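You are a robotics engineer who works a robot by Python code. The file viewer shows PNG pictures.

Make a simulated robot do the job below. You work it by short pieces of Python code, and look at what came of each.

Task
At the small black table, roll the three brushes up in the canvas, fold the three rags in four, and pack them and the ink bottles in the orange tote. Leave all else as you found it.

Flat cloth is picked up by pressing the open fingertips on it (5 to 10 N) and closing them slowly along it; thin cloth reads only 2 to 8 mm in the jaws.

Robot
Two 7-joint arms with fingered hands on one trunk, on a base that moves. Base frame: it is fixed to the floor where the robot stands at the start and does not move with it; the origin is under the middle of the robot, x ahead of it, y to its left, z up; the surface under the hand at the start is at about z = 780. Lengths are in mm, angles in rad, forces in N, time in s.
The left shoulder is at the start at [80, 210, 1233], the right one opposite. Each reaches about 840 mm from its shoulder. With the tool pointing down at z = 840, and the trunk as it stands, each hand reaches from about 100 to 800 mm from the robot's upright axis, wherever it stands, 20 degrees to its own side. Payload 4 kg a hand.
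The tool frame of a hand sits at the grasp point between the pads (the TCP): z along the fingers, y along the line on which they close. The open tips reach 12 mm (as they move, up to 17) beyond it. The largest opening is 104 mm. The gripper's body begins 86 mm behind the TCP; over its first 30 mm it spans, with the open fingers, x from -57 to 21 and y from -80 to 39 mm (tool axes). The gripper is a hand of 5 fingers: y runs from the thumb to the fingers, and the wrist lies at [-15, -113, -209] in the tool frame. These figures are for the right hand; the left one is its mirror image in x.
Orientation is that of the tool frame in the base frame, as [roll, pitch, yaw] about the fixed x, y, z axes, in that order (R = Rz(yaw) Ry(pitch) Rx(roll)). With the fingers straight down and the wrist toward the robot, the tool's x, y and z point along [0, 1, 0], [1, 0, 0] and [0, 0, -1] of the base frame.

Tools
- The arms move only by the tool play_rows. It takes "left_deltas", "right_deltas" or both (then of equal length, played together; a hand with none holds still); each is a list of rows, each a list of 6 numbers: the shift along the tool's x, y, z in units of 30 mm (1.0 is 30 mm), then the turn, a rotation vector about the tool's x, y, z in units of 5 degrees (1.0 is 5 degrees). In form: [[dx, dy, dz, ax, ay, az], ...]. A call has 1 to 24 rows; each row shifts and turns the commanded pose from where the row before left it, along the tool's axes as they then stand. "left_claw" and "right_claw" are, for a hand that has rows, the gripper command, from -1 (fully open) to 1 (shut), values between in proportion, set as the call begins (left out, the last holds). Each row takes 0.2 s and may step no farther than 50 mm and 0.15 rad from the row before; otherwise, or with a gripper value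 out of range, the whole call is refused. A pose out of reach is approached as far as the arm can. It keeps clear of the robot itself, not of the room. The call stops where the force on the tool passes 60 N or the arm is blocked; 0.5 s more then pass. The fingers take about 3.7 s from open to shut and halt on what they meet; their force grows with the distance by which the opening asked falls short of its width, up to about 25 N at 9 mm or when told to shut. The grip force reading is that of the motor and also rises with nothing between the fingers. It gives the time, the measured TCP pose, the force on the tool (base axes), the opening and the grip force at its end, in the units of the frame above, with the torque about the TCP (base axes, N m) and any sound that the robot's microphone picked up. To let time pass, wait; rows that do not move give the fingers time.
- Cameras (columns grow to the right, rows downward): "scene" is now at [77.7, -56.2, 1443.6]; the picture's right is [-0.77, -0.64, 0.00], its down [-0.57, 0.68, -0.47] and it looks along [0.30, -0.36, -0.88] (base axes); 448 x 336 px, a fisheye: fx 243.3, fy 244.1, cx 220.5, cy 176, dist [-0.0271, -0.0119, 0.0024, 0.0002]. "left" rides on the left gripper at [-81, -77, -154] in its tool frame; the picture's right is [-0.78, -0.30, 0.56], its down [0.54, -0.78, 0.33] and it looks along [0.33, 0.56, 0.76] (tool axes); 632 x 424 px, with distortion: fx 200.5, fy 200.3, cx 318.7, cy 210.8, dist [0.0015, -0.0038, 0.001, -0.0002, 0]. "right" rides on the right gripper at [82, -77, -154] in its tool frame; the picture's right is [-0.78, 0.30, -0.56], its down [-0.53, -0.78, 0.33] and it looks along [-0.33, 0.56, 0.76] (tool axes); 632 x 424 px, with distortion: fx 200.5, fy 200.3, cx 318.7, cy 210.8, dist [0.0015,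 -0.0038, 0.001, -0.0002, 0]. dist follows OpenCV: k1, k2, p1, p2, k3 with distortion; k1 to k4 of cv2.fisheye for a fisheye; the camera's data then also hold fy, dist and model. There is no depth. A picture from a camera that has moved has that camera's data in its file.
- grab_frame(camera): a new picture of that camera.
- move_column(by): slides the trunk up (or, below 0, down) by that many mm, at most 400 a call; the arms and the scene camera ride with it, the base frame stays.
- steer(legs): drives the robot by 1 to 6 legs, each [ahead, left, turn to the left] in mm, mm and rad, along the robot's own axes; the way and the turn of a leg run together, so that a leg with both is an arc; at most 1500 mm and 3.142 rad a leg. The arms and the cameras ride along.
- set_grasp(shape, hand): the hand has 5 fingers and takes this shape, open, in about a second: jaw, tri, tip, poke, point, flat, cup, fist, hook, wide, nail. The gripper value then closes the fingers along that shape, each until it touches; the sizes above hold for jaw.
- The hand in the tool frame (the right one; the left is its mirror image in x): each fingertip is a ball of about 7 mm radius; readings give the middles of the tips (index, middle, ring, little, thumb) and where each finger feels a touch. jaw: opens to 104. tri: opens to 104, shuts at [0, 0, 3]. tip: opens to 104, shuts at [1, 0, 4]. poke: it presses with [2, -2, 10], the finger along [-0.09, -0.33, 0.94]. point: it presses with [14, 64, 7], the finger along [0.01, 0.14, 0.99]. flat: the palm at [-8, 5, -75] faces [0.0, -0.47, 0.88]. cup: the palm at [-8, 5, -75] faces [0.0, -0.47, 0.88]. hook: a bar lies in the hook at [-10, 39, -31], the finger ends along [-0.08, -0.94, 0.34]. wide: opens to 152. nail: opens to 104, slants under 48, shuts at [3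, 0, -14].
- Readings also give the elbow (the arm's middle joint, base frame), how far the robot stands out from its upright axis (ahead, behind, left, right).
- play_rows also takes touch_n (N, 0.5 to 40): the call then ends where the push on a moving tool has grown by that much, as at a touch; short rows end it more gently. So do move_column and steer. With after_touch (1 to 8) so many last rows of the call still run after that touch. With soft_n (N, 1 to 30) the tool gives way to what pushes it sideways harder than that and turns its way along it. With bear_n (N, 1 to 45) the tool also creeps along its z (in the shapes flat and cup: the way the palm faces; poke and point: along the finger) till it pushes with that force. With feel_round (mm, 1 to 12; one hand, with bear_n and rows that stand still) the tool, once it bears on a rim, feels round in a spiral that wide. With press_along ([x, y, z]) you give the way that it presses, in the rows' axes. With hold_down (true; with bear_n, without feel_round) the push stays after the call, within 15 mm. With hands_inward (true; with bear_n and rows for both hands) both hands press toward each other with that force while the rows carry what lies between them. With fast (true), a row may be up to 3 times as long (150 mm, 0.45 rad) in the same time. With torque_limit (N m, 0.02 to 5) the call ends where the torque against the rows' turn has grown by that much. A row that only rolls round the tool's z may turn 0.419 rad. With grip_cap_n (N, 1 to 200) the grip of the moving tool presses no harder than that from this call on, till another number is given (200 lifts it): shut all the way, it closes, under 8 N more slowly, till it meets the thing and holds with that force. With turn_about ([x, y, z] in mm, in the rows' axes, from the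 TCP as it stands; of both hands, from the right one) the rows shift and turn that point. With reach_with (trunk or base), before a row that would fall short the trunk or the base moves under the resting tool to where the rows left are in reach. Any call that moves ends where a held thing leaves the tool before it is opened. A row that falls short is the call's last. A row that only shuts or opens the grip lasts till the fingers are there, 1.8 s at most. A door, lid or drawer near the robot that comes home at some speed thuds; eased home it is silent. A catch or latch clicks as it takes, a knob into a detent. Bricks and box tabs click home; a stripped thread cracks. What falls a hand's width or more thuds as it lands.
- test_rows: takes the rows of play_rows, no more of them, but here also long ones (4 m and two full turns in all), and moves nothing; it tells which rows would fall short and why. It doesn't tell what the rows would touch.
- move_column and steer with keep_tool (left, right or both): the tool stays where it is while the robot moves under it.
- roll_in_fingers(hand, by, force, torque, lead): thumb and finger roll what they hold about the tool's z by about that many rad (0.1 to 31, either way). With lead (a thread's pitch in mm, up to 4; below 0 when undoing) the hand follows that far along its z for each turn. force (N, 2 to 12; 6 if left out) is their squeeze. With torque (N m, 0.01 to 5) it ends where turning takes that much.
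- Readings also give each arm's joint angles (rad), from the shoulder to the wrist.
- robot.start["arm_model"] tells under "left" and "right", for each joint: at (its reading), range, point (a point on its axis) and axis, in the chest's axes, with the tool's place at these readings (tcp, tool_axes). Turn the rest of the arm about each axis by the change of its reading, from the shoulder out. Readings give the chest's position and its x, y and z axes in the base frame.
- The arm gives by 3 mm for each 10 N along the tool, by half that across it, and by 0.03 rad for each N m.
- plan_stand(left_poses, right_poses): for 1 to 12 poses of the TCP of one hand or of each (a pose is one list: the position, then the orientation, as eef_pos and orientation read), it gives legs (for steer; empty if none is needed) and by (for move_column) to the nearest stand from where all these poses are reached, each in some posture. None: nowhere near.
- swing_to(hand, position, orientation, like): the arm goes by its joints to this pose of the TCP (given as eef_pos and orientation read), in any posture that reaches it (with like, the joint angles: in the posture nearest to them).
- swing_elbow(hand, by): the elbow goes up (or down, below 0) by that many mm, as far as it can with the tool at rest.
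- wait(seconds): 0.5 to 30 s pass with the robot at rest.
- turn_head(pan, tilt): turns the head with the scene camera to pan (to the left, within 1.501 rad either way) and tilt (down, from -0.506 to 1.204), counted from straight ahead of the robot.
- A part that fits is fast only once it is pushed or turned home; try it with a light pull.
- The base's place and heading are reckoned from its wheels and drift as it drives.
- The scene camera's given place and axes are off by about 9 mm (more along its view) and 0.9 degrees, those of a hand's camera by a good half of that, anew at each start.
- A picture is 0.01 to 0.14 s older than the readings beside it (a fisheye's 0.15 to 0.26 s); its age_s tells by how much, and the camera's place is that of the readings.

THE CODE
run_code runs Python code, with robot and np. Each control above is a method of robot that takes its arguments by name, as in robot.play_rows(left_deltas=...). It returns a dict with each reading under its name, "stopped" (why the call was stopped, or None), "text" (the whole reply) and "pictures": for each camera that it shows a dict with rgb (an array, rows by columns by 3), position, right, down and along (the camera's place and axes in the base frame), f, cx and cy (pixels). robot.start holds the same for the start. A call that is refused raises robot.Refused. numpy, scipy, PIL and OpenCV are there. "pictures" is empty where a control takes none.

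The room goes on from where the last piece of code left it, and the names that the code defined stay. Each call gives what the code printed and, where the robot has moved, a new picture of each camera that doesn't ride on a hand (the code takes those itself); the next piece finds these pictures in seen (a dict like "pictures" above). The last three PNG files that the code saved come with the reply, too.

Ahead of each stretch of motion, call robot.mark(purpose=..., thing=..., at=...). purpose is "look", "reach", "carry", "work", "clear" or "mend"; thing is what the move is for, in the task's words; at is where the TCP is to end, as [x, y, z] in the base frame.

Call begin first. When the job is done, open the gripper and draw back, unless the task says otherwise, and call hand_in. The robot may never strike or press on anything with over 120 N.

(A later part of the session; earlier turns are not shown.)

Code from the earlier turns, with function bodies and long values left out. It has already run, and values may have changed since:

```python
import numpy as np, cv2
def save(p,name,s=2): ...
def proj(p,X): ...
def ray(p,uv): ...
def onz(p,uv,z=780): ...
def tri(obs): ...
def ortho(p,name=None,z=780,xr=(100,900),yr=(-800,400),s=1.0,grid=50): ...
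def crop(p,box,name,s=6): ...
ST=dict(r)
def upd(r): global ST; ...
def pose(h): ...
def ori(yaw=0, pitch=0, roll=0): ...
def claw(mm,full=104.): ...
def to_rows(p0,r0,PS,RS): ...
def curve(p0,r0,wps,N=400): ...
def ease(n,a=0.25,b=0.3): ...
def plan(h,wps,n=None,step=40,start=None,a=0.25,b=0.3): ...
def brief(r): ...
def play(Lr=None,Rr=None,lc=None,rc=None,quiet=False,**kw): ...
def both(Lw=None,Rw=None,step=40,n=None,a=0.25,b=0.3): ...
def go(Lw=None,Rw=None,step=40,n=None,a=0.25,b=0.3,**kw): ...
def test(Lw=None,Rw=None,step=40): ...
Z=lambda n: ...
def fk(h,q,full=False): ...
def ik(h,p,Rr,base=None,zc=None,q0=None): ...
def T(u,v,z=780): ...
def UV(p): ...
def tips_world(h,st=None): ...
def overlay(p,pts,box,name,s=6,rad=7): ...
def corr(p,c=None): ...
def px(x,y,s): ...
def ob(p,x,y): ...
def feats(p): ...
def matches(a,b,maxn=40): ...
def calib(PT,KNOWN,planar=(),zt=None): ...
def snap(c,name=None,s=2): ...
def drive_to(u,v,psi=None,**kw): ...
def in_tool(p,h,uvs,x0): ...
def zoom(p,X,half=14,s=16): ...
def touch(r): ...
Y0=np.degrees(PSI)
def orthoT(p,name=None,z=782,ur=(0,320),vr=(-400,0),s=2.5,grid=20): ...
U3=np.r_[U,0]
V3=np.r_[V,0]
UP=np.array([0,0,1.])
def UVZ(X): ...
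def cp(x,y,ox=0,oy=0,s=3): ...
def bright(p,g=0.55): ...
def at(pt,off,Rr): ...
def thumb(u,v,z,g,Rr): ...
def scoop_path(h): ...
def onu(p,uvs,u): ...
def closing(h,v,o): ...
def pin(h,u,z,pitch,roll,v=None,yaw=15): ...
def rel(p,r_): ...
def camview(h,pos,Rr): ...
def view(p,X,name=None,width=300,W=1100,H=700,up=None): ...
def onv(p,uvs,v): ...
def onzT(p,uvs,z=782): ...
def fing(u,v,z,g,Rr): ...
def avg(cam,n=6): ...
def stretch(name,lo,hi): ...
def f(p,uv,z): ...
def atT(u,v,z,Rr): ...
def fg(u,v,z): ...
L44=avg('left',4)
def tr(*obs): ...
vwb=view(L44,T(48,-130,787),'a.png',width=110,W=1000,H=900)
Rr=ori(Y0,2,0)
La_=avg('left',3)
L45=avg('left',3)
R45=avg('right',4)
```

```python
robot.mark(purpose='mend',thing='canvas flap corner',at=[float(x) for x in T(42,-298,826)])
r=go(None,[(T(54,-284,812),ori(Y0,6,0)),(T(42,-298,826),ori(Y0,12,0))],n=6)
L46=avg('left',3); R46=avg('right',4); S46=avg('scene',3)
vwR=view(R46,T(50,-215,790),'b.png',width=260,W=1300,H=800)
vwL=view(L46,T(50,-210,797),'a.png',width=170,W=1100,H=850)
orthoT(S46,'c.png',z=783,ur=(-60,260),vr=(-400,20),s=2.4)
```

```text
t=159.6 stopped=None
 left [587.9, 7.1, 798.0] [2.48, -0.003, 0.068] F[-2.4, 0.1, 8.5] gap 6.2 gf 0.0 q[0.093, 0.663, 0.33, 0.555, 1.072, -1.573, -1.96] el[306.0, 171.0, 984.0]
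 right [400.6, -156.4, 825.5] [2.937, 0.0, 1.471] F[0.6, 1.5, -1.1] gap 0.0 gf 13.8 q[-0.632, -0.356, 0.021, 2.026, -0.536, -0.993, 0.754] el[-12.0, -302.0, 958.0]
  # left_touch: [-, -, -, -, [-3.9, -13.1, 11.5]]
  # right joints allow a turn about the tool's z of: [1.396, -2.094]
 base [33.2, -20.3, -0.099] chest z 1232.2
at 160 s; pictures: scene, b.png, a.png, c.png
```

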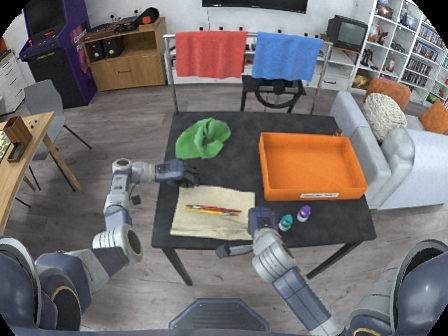

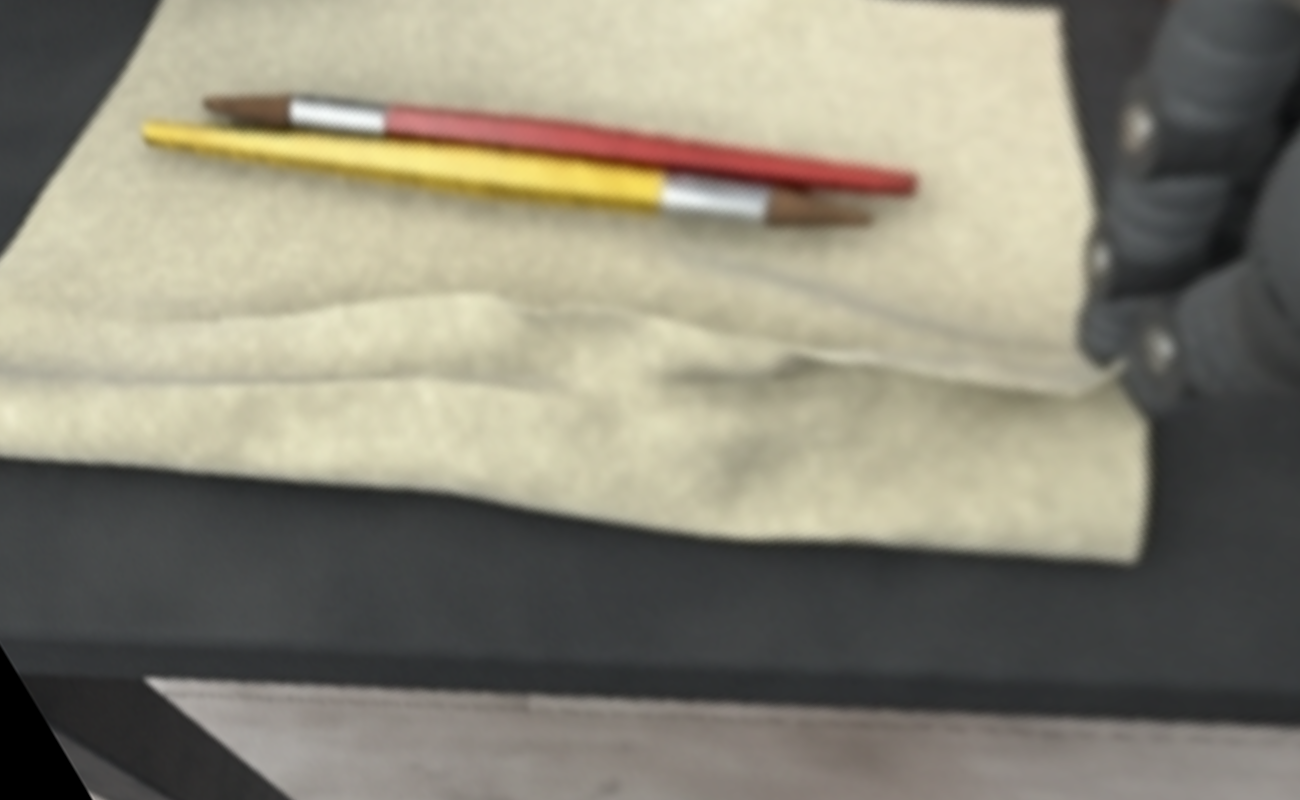

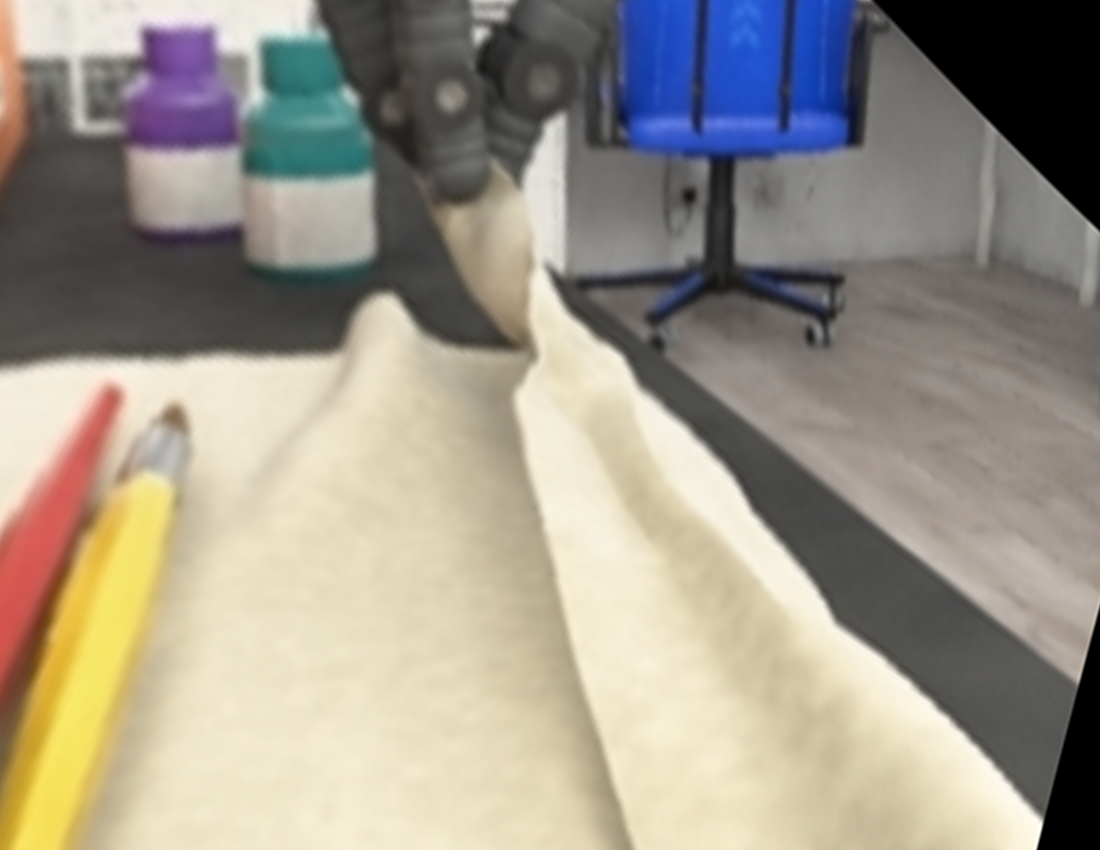

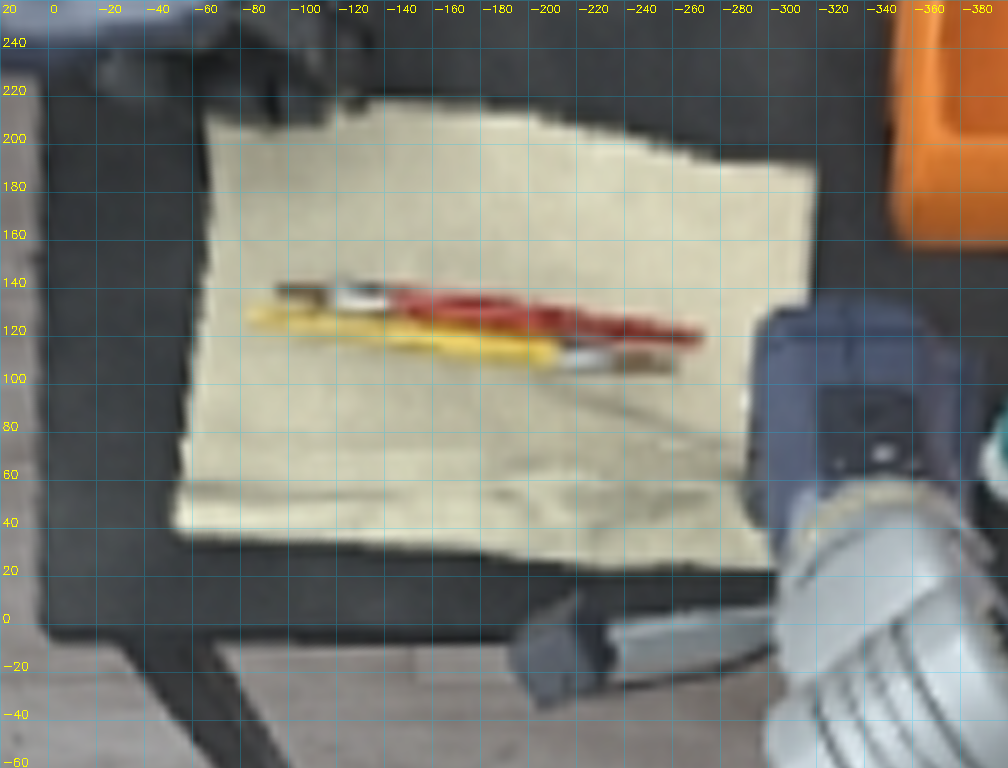

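```python
Rw=[(T(8,-300,828),ori(Y0+4,28,0)),(T(-36,-300,803),ori(Y0+8,45,0))]
print(test(None,Rw)['text'][:30])
robot.mark(purpose='mend',thing='canvas flap corner',at=[float(x) for x in Rw[-1][0]])
r=go(None,Rw,n=9)
L47=avg('left',3); R47=avg('right',4); S47=avg('scene',3)
vwR=view(R47,T(40,-190,790),'b.png',width=330,W=1300,H=700)
vwL=view(L47,T(70,-160,790),'a.png',width=260,W=1200,H=850)
orthoT(S47,'c.png',z=783,ur=(-60,260),vr=(-400,20),s=2.4)
```

```text
every row is in reach
right fingertips at the last pose, as now bent (base frame): [[328.0, -144.0, 804.0], [328.0, -160.0, 801.0], [324.0, -177.0, 804.0], [317.0, -193.0, 813.0], [323.0, -152.0, 799.0]]
every row is in reach
right fi
t=161.8 stopped=None
 left [587.8, 6.8, 798.0] [2.48, -0.003, 0.07] F[-2.3, 0.0, 8.0] gap 7.2 gf 0.0 q[0.094, 0.665, 0.33, 0.548, 1.07, -1.571, -1.963] el[306.0, 171.0, 985.0]
 right [322.4, -148.9, 803.5] [2.355, 0.001, 1.613] F[1.1, -1.1, -0.5] gap 0.0 gf 14.6 q[-0.805, -0.717, -0.185, 1.691, -2.009, -0.927, 2.201] el[-65.0, -380.0, 1020.0]
  # left_touch: [-, -, -, -, [-3.5, -12.4, 12.4]]
  # right joints allow a turn about the tool's z of: [2.618, -2.967]
 base [33.2, -20.3, -0.099] chest z 1233.0
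at 162 s; pictures: scene, b.png, a.png, c.png
```

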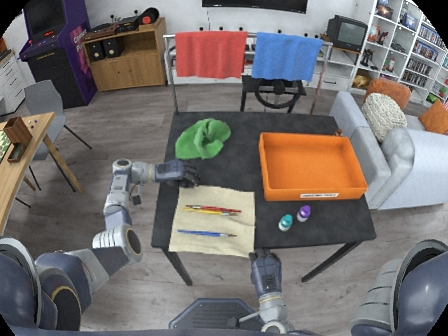

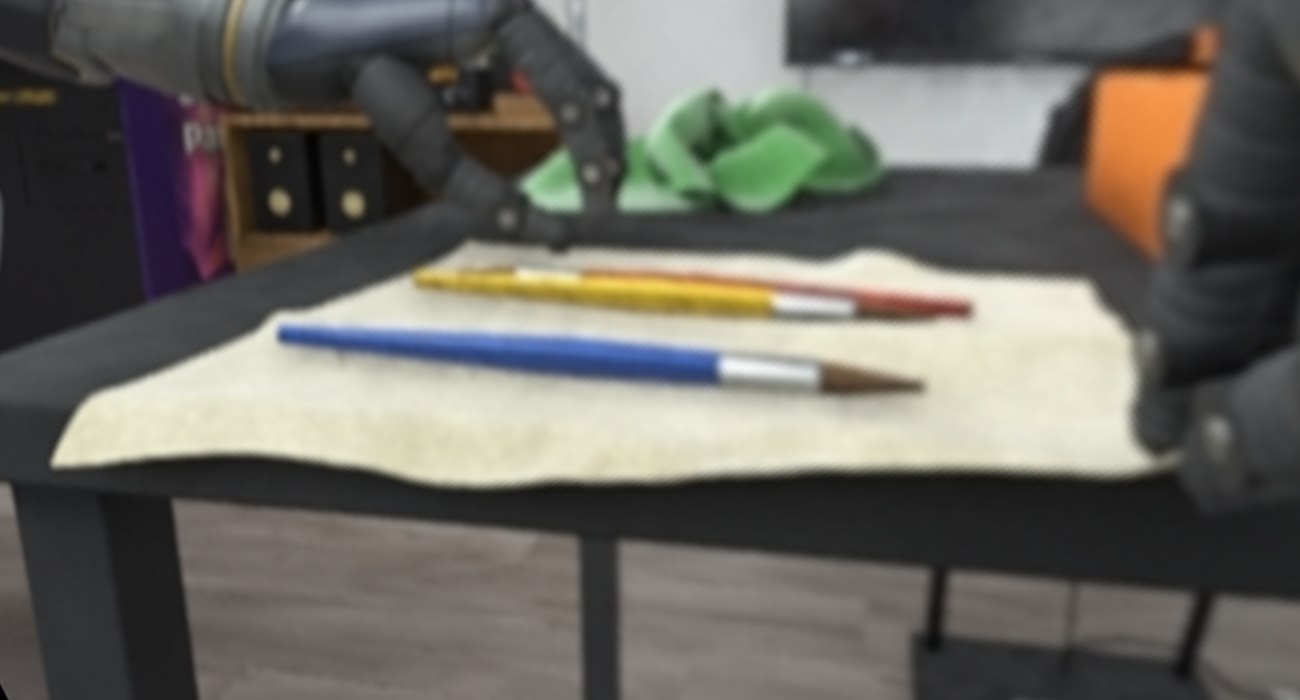

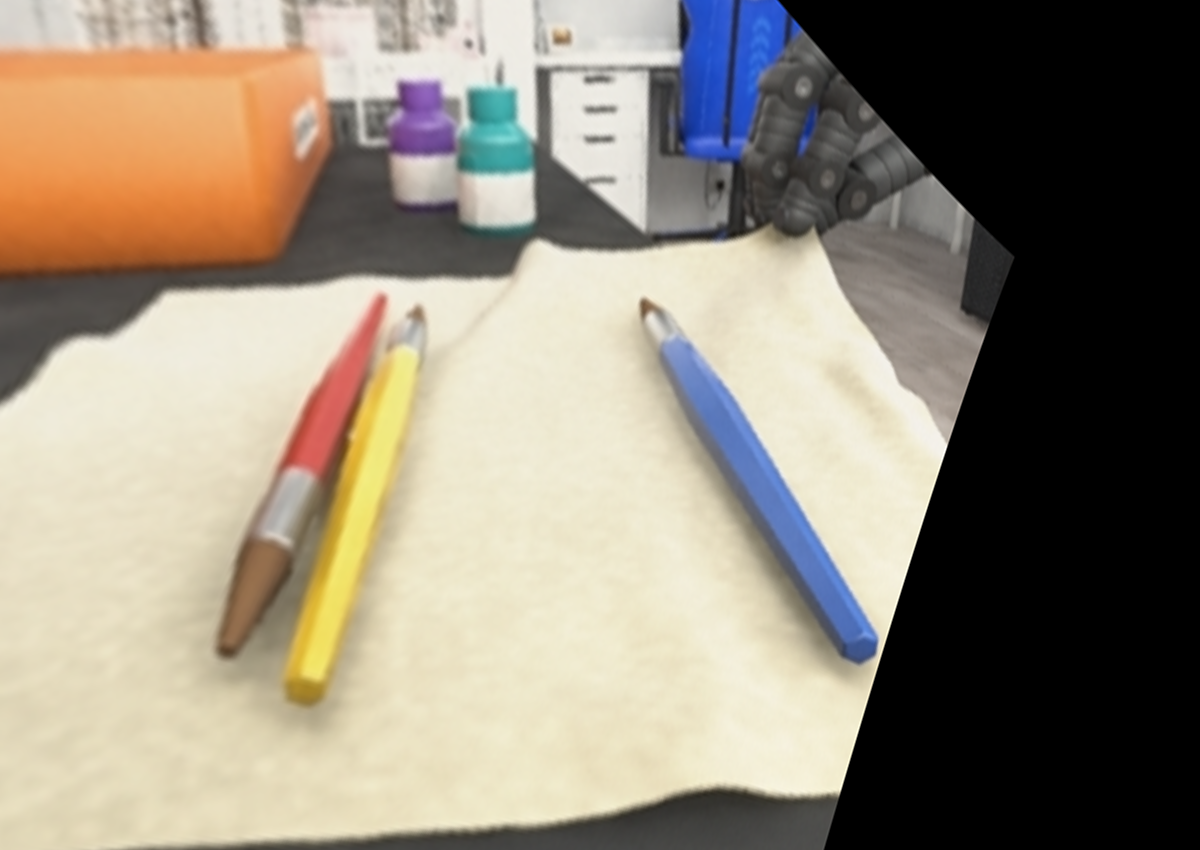

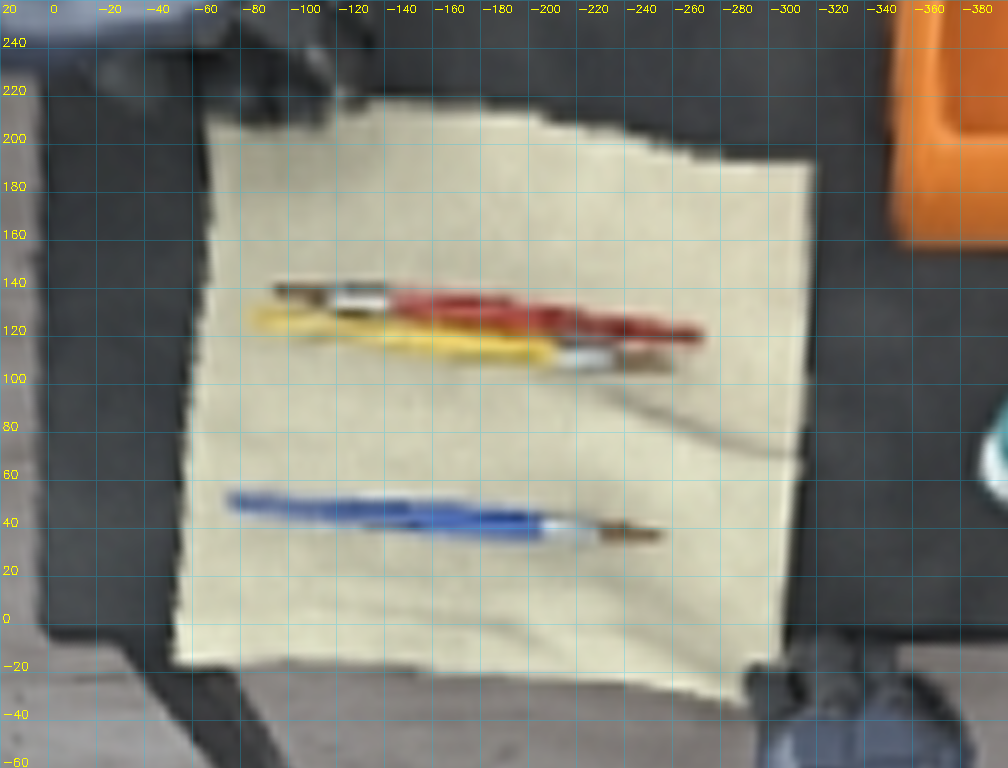

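```python
print('redL',f(vwL,(226,652),787),'redR',tr((vwL,(381,297)),(vwR,(970,309))))
print('yelL',tr((vwL,(304,690)),(vwR,(416,277))))
print('blueL',tr((vwL,(858,645)),(vwR,(280,331))),'blueR',tr((vwL,(645,301)),(vwR,(924,386))))
Rl=ori(Y0-5,-12,-4); g=60/2+7.5
offF=np.array([11,g,4.0])
def lf(u,v,z): return T(u,v,z)-Rl.apply(offF)
Lw=[(T(205,-122,822),ori(Y0-70,30,0)),(lf(156,-176,822),Rl),(lf(146,-178,791),Rl),(lf(118,-177,790.3),Rl)]
print([np.round(UVZ(w[0])) for w in Lw])
t=test(Lw,None)
```

```text
redL [[137.8 -98.1]] redR (array([ 117.2, -274. ,  788.1]), ([1.5, 1.5],))
yelL (array([126.1, -87.4, 786.6]), ([0.2, 0.2],))
blueL (array([ 47.8, -81.3, 786.8]), ([0.0, 0.0],)) blueR (array([  34.8, -257.8,  787.4]), ([0.7, 0.7],))
[array([ 205., -122.,  822.]), array([ 119., -183.,  834.]), array([ 109., -185.,  803.]), array([  81., -184.,  803.])]
every row is in reach
left fingertips at the last pose, as now bent (base frame): [[459.0, -54.0, 793.0], [462.0, -38.0, 792.0], [467.0, -21.0, 794.0], [474.0, -7.0, 804.0], [441.0, -45.0, 797.0]]
at 162 s; pictures: scene
```

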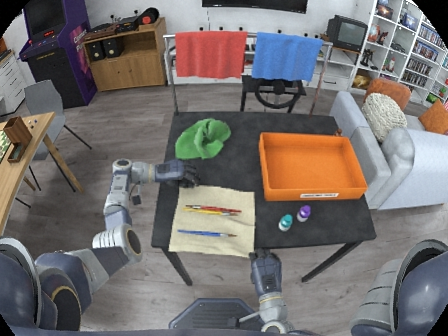

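```python
robot.mark(purpose='reach',thing='red and yellow brushes',at=[float(x) for x in lf(148,-178,806)])
r=go([(T(205,-122,824),ori(Y0-70,30,0)),(lf(160,-174,826),ori(Y0-15,-6,-3)),(lf(149,-178,807),Rl)],None,n=14,lc=claw(60),quiet=True)
tw=tips_world('left'); print([np.round(UVZ(t),1) for t in tw])
pl,Rl0=pose('left')
mid=(tw[0]+tw[1])/2
d0=T(146,-186,790.5)-mid; d1=T(118,-185,790.2)-mid
robot.mark(purpose='work',thing='red and yellow brushes',at=[float(x) for x in pl+d1])
r=go([(pl+d0,None),(pl+d1,None)],None,n=7)
print([np.round(UVZ(t),1) for t in tips_world('left')])
L48=avg('left',3); R48=avg('right',4); S48=avg('scene',3)
vwR=view(R48,T(70,-190,790),'b.png',width=330,W=1300,H=700)
vwL=view(L48,T(80,-190,790),'a.png',width=330,W=1200,H=850)
orthoT(S48,'c.png',z=783,ur=(-60,260),vr=(-400,20),s=2.4)
```

```text
[array([ 147.7, -195.9,  803.7]), array([ 148.7, -178.4,  802.5]), array([ 150.3, -162.5,  805.8]), array([ 157.2, -146.4,  815.4]), array([  75.2, -182.8,  820.8])]
t=167.1 stopped=None
 left [451.7, -45.9, 802.3] [-2.93, 0.063, 1.384] F[0.8, 0.0, -0.9] gap 60.2 gf 0.1 q[-0.606, 0.161, 0.094, 1.669, -0.138, -1.407, 0.429] el[156.0, 159.0, 934.0]
 right [323.2, -149.5, 803.0] [2.358, 0.002, 1.61] F[-0.9, -1.5, -0.1] gap 0.0 gf 13.7 q[-0.803, -0.717, -0.183, 1.693, -2.005, -0.925, 2.197] el[-65.0, -380.0, 1020.0]
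  # left joints allow a turn about the tool's z of: [3.491, -2.793]
 base [33.2, -20.3, -0.099] chest z 1233.0
[array([ 116.9, -193.7,  790.8]), array([ 118. , -176.2,  789.6]), array([ 119.5, -160.3,  792.9]), array([ 126.5, -144.2,  802.5]), array([  44.4, -180.5,  807.9])]
at 167 s; pictures: scene, b.png, a.png, c.png
```

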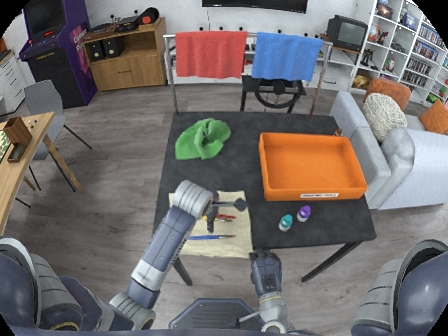

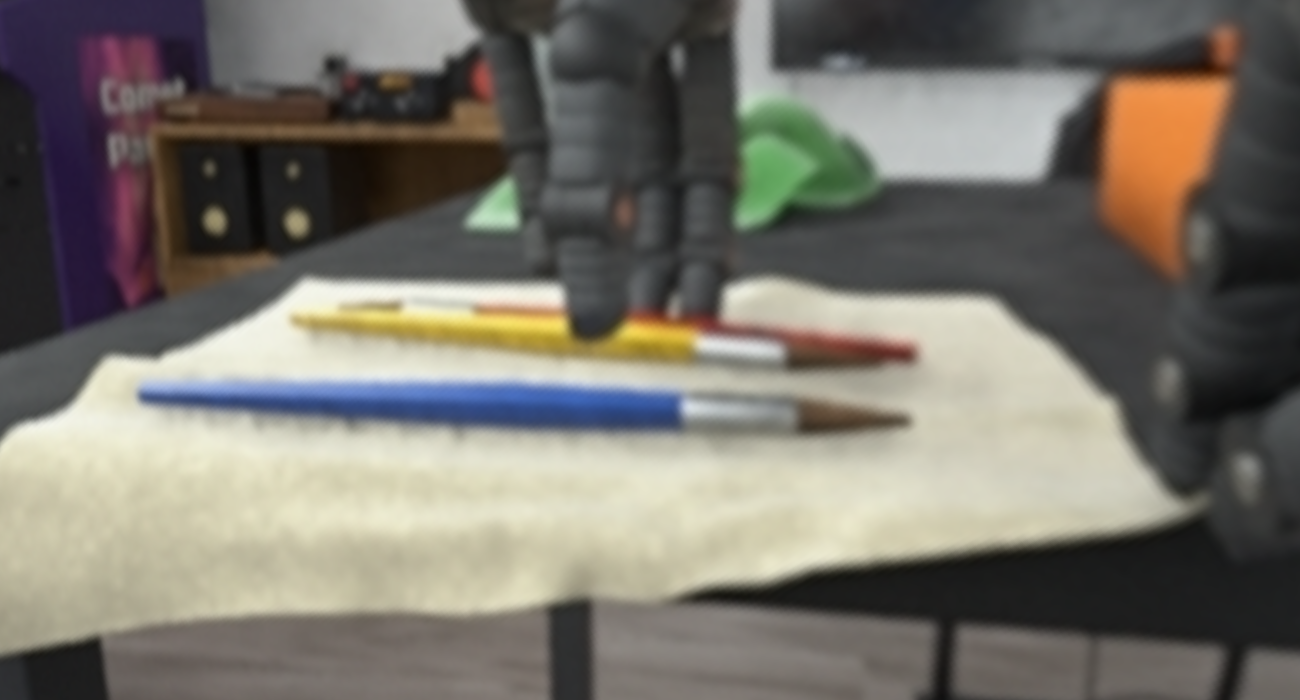

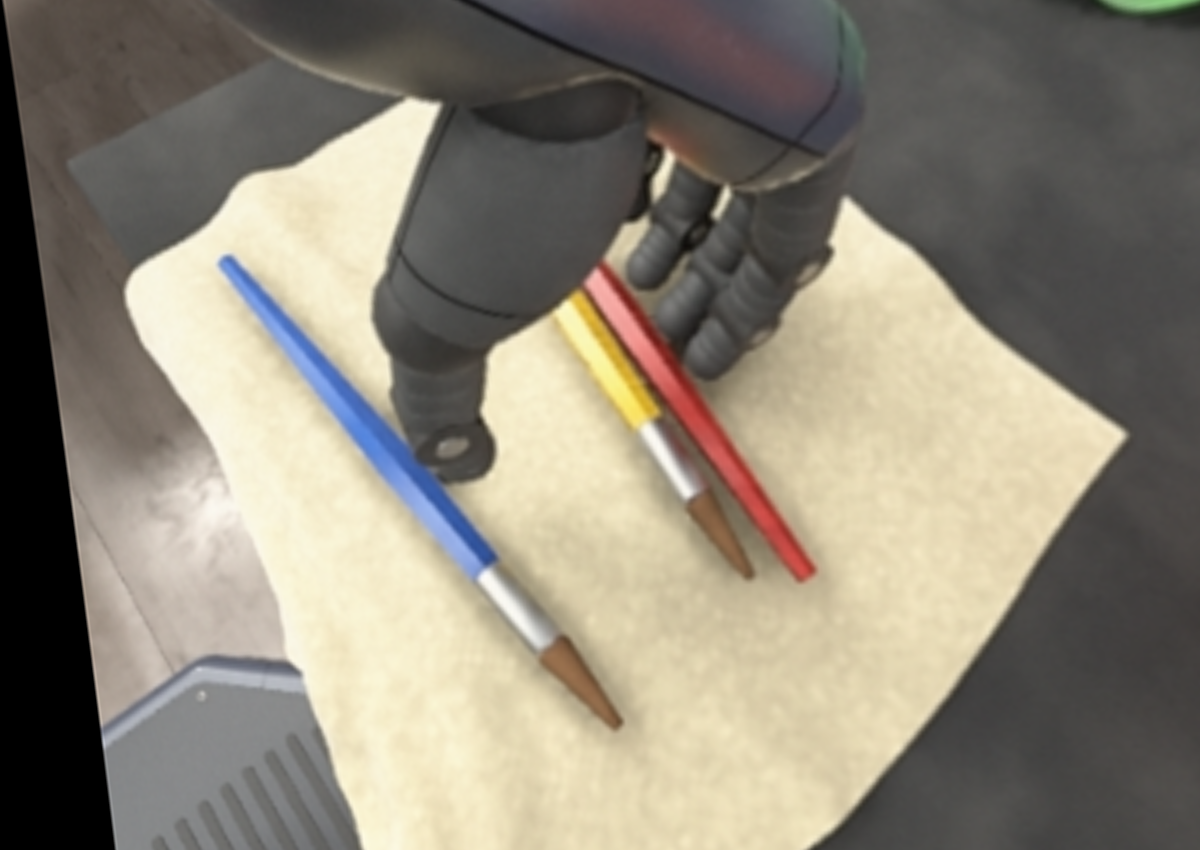

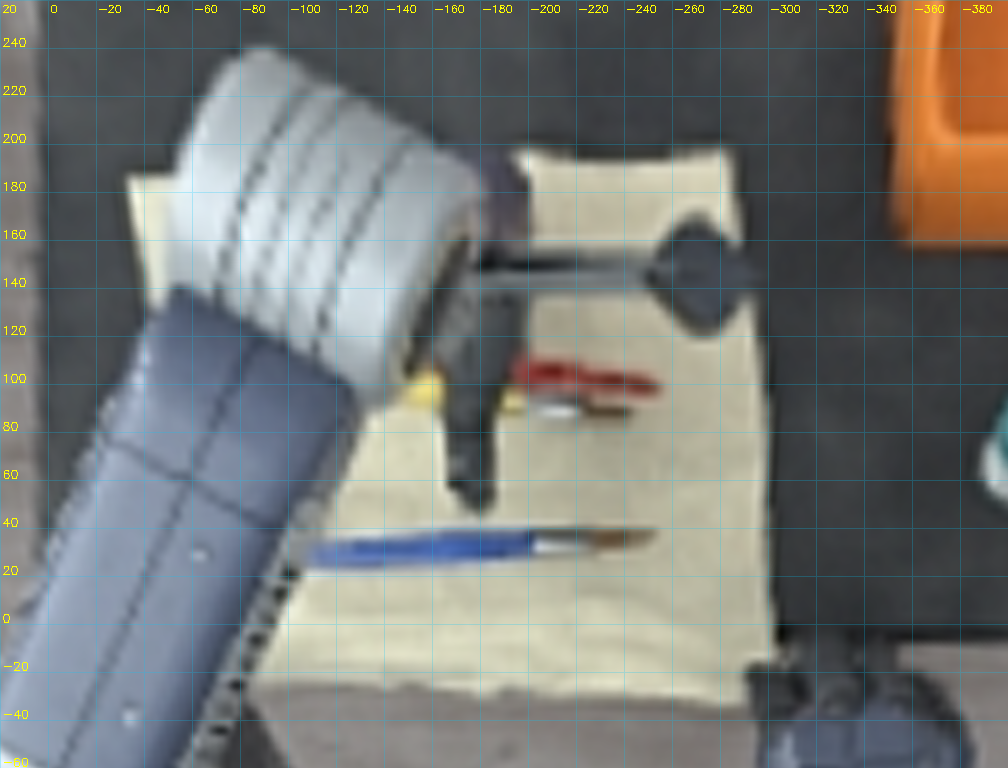

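```python
pl,Rl0=pose('left'); pr,Rr0=pose('right')
Lw=[(pl-UP*3.8+U3*3,None),(pl-UP*3.8+U3*26-V3*12,None)]
Rw=[(pr+U3*11,None)]
robot.mark(purpose='mend',thing='canvas',at=[float(x) for x in Lw[-1][0]])
r=go(Lw,Rw,n=7)
pl,Rl0=pose('left')
robot.mark(purpose='reach',thing='red and yellow brushes',at=[float(x) for x in T(120,-186,822)])
r=go([(pl+UP*14+U3*2,None),(T(120,-188,824),ori(Y0-8,0,0))],None,n=5,quiet=True)
r=upd(robot.set_grasp(shape='nail',hand='left'))
print(np.round(UVZ(pose('left')[0]),1),[np.round(UVZ(t),1) for t in tips_world('left')],ST['left_finger_gap'])
L49=avg('left',3); R49=avg('right',4); S49=avg('scene',3)
vwR=view(R49,T(70,-190,790),'b.png',width=330,W=1300,H=700)
vwL=view(L49,T(80,-190,790),'a.png',width=330,W=1200,H=850)
orthoT(S49,'c.png',z=783,ur=(-60,260),vr=(-400,20),s=2.4)
```

```text
t=169.0 stopped=None
 left [477.5, -60.3, 800.0] [-2.935, 0.062, 1.385] F[-1.3, 2.9, 2.4] gap 59.8 gf 0.2 q[-0.593, 0.251, 0.096, 1.557, -0.143, -1.379, 0.419] el[177.0, 142.0, 938.0]
 right [333.6, -150.3, 803.4] [2.358, 0.002, 1.61] F[-1.3, -0.2, -0.6] gap 0.0 gf 14.2 q[-0.806, -0.7, -0.155, 1.695, -1.991, -0.894, 2.189] el[-62.0, -377.0, 1016.0]
  # left_touch: [-, [15.5, 36.0, 11.5], -, -, -]
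  # left joints allow a turn about the tool's z of: [2.618, -2.269]
  # right joints allow a turn about the tool's z of: [2.618, -2.967]
 base [33.2, -20.3, -0.099] chest z 1233.0
[ 119.4 -187.2  821.8] [array([ 176.7, -196.8,  819.1]), array([ 117.7, -177.5,  867.3]), array([ 116.2, -161.6,  875.7]), array([ 116.3, -148.7,  878.6]), array([  61.5, -178.9,  820.2])] 98.8
at 172 s; pictures: scene, b.png, a.png, c.png
```

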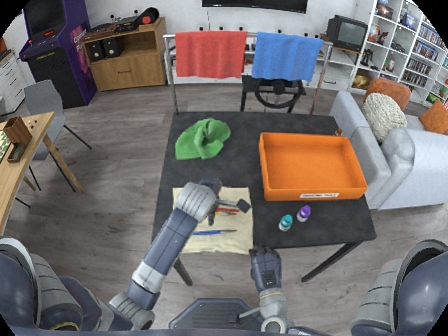

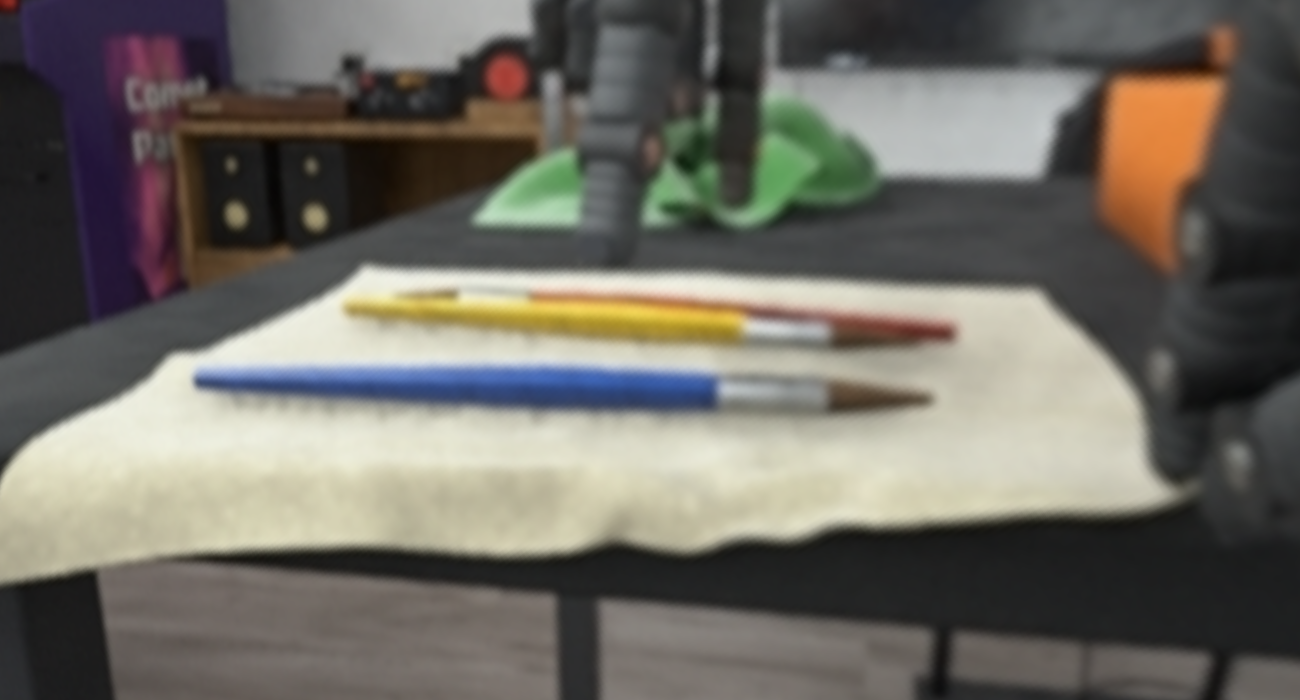

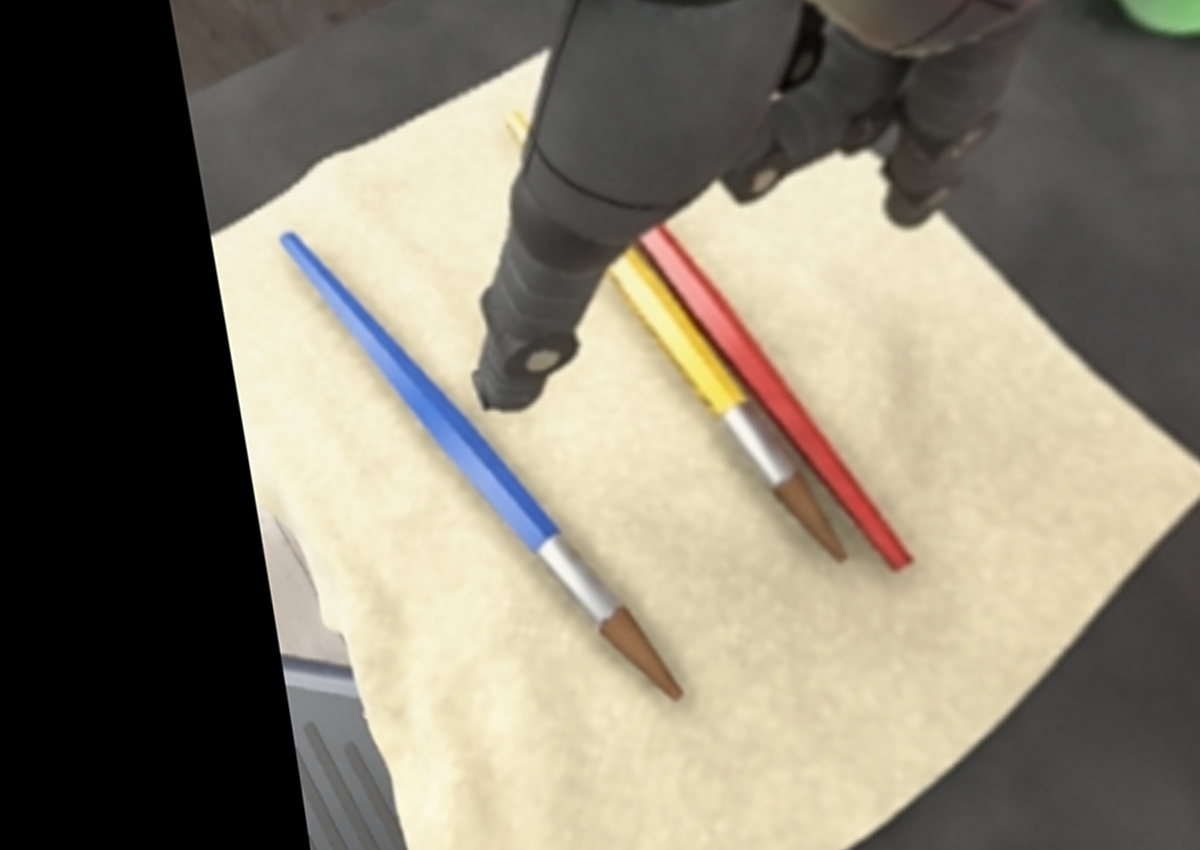

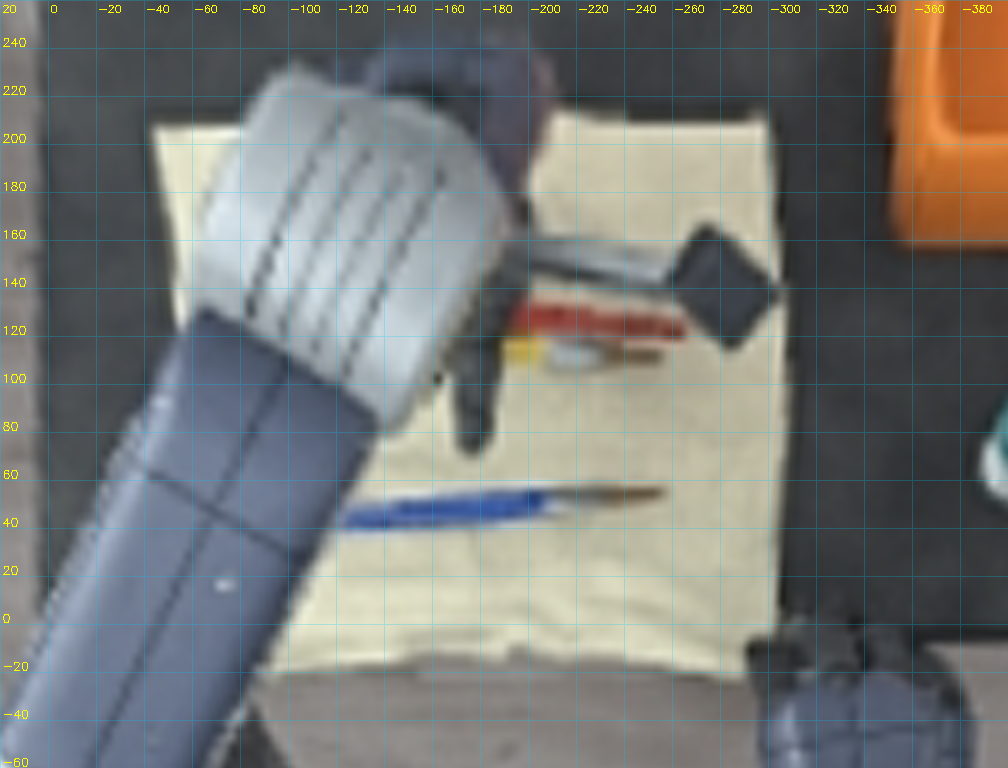

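```python
print('blueL',tr((vwL,(288,238)),(vwR,(195,378))),'blueR',tr((vwL,(680,696)),(vwR,(932,398))))
print('yelL',tr((vwL,(513,117)),(vwR,(347,305))),'yelR',f(vwL,(843,558),787))
print('redR',tr((vwL,(905,565)),(vwR,(955,331))),f(vwL,(905,565),787))
print('red pt',f(vwL,(655,235),787),'yel pt',f(vwL,(625,265),787),'yel fer',f(vwL,(733,410),787))
print('outer edges', f(vwL,(667,226),787), f(vwL,(613,275),787))
```

```text
blueL (array([ 38.9, -80.4, 785.9]), ([1.3, 1.3],)) blueR (array([  55. , -258.7,  786.1]), ([0.7, 0.7],))
yelL (array([124.1, -79.2, 785.8]), ([1.5, 1.5],)) yelR [[ 110.  -256.2]]
redR (array([ 122.1, -267.5,  786.2]), ([0.6, 0.6],)) [[ 121.7 -266.8]]
red pt [[ 132.9 -146. ]] yel pt [[ 118.5 -149.7]] yel fer [[ 113.9 -207. ]]
outer edges [[ 138.1 -145.5]] [[ 113.2 -150.5]]
at 172 s; pictures: none, as the robot has not moved
```

```python
Rl=ori(Y0-5,0,0)
robot.mark(purpose='reach',thing='red and yellow brushes',at=[float(x) for x in T(123.6,-172,785)])
r=go([(T(123.6,-172,806),Rl)],None,n=9,lc=claw(37),quiet=True)
tw=tips_world('left'); pl,Rl0=pose('left')
print(np.round(UVZ(pl),1),np.round(UVZ(tw[0]),1),np.round(UVZ(tw[4]),1),ST['left_finger_gap'])
L50=avg('left',3); R50=avg('right',3)
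vwR=view(R50,T(110,-175,795),'b.png',width=200,W=1100,H=700)
vwL=view(L50,T(120,-175,790),'a.png',width=160,W=1100,H=800)
```

```text
[ 123.5 -172.9  806.3] [ 149.4 -177.2  819.8] [  96.2 -171.5  822. ] 38.0
at 175 s; pictures: scene, b.png, a.png
```

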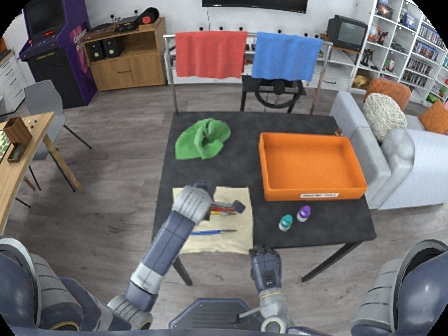

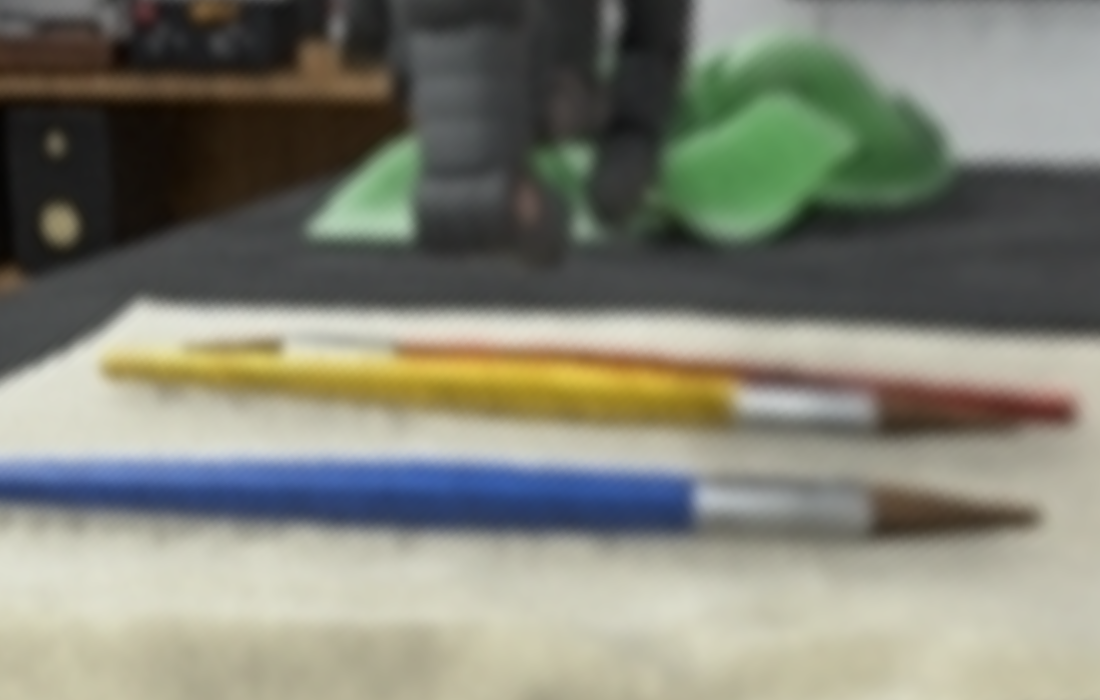

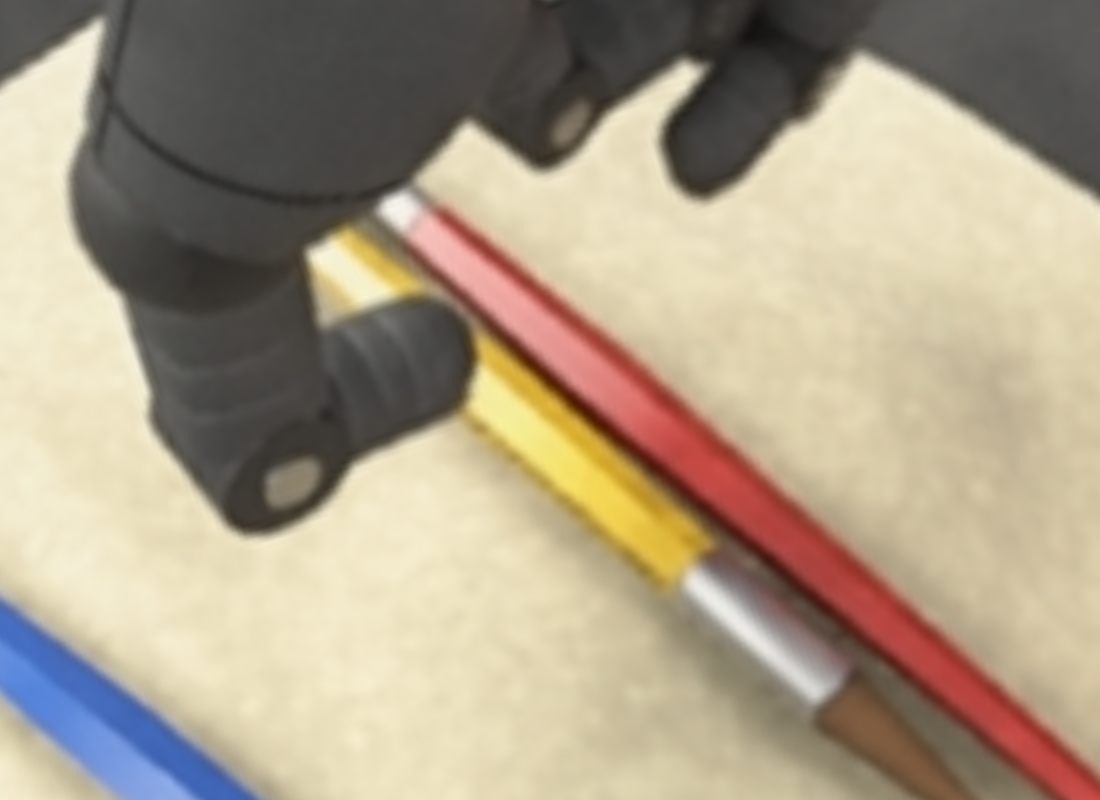

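```python
Rl=ori(Y0-5,2,0)
robot.mark(purpose='reach',thing='red and yellow brushes',at=[float(x) for x in T(124.8,-172,774.6)])
r=go([(T(124.8,-172,774.6),Rl)],None,n=6,quiet=True)
tw=tips_world('left'); print(np.round(UVZ(tw[0]),1),np.round(UVZ(tw[4]),1),ST['left_wrist_force'])
r=play(Z(4),None,lc=1,grip_cap_n=4.5)
tw=tips_world('left'); print(np.round(UVZ(tw[0]),1),np.round(UVZ(tw[4]),1))
L51=avg('left',3); R51=avg('right',3)
vwR=view(R51,T(110,-175,795),'b.png',width=240,W=1100,H=600)
vwL=view(L51,T(120,-185,790),'a.png',width=200,W=1100,H=800)
```

```text
[ 150.4 -176.3  789.4] [  97.1 -171.   789.5] [-0.3, 0.0, -0.2]
t=182.0 stopped=None
 left [496.0, -39.0, 776.5] [3.101, 0.002, 1.386] F[-1.0, 0.1, 2.6] gap 18.5 gf 4.7 q[-0.595, 0.084, 0.061, 1.583, -0.326, -1.052, 0.52] el[139.0, 174.0, 932.0]
 right [333.2, -150.8, 803.1] [2.358, 0.002, 1.61] F[0.0, 0.0, 0.0] gap 0.0 gf 14.0 q[-0.806, -0.7, -0.155, 1.693, -1.993, -0.895, 2.192] el[-62.0, -377.0, 1016.0]
  # left_mean force: [-0.58, 0.21, 2.18]
  # left_touch: [[-1.8, 10.9, -11.7], -, -, -, [-2.3, -11.9, -10.3]]
  # right_mean force: [0.03, 0.0, 0.04]
  # left joints allow a turn about the tool's z of: [3.491, -2.618]
 base [33.2, -20.3, -0.099] chest z 1233.0
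[ 140.  -177.   790.7] [ 108.2 -173.2  791.1]
at 186 s; pictures: scene, b.png, a.png
```

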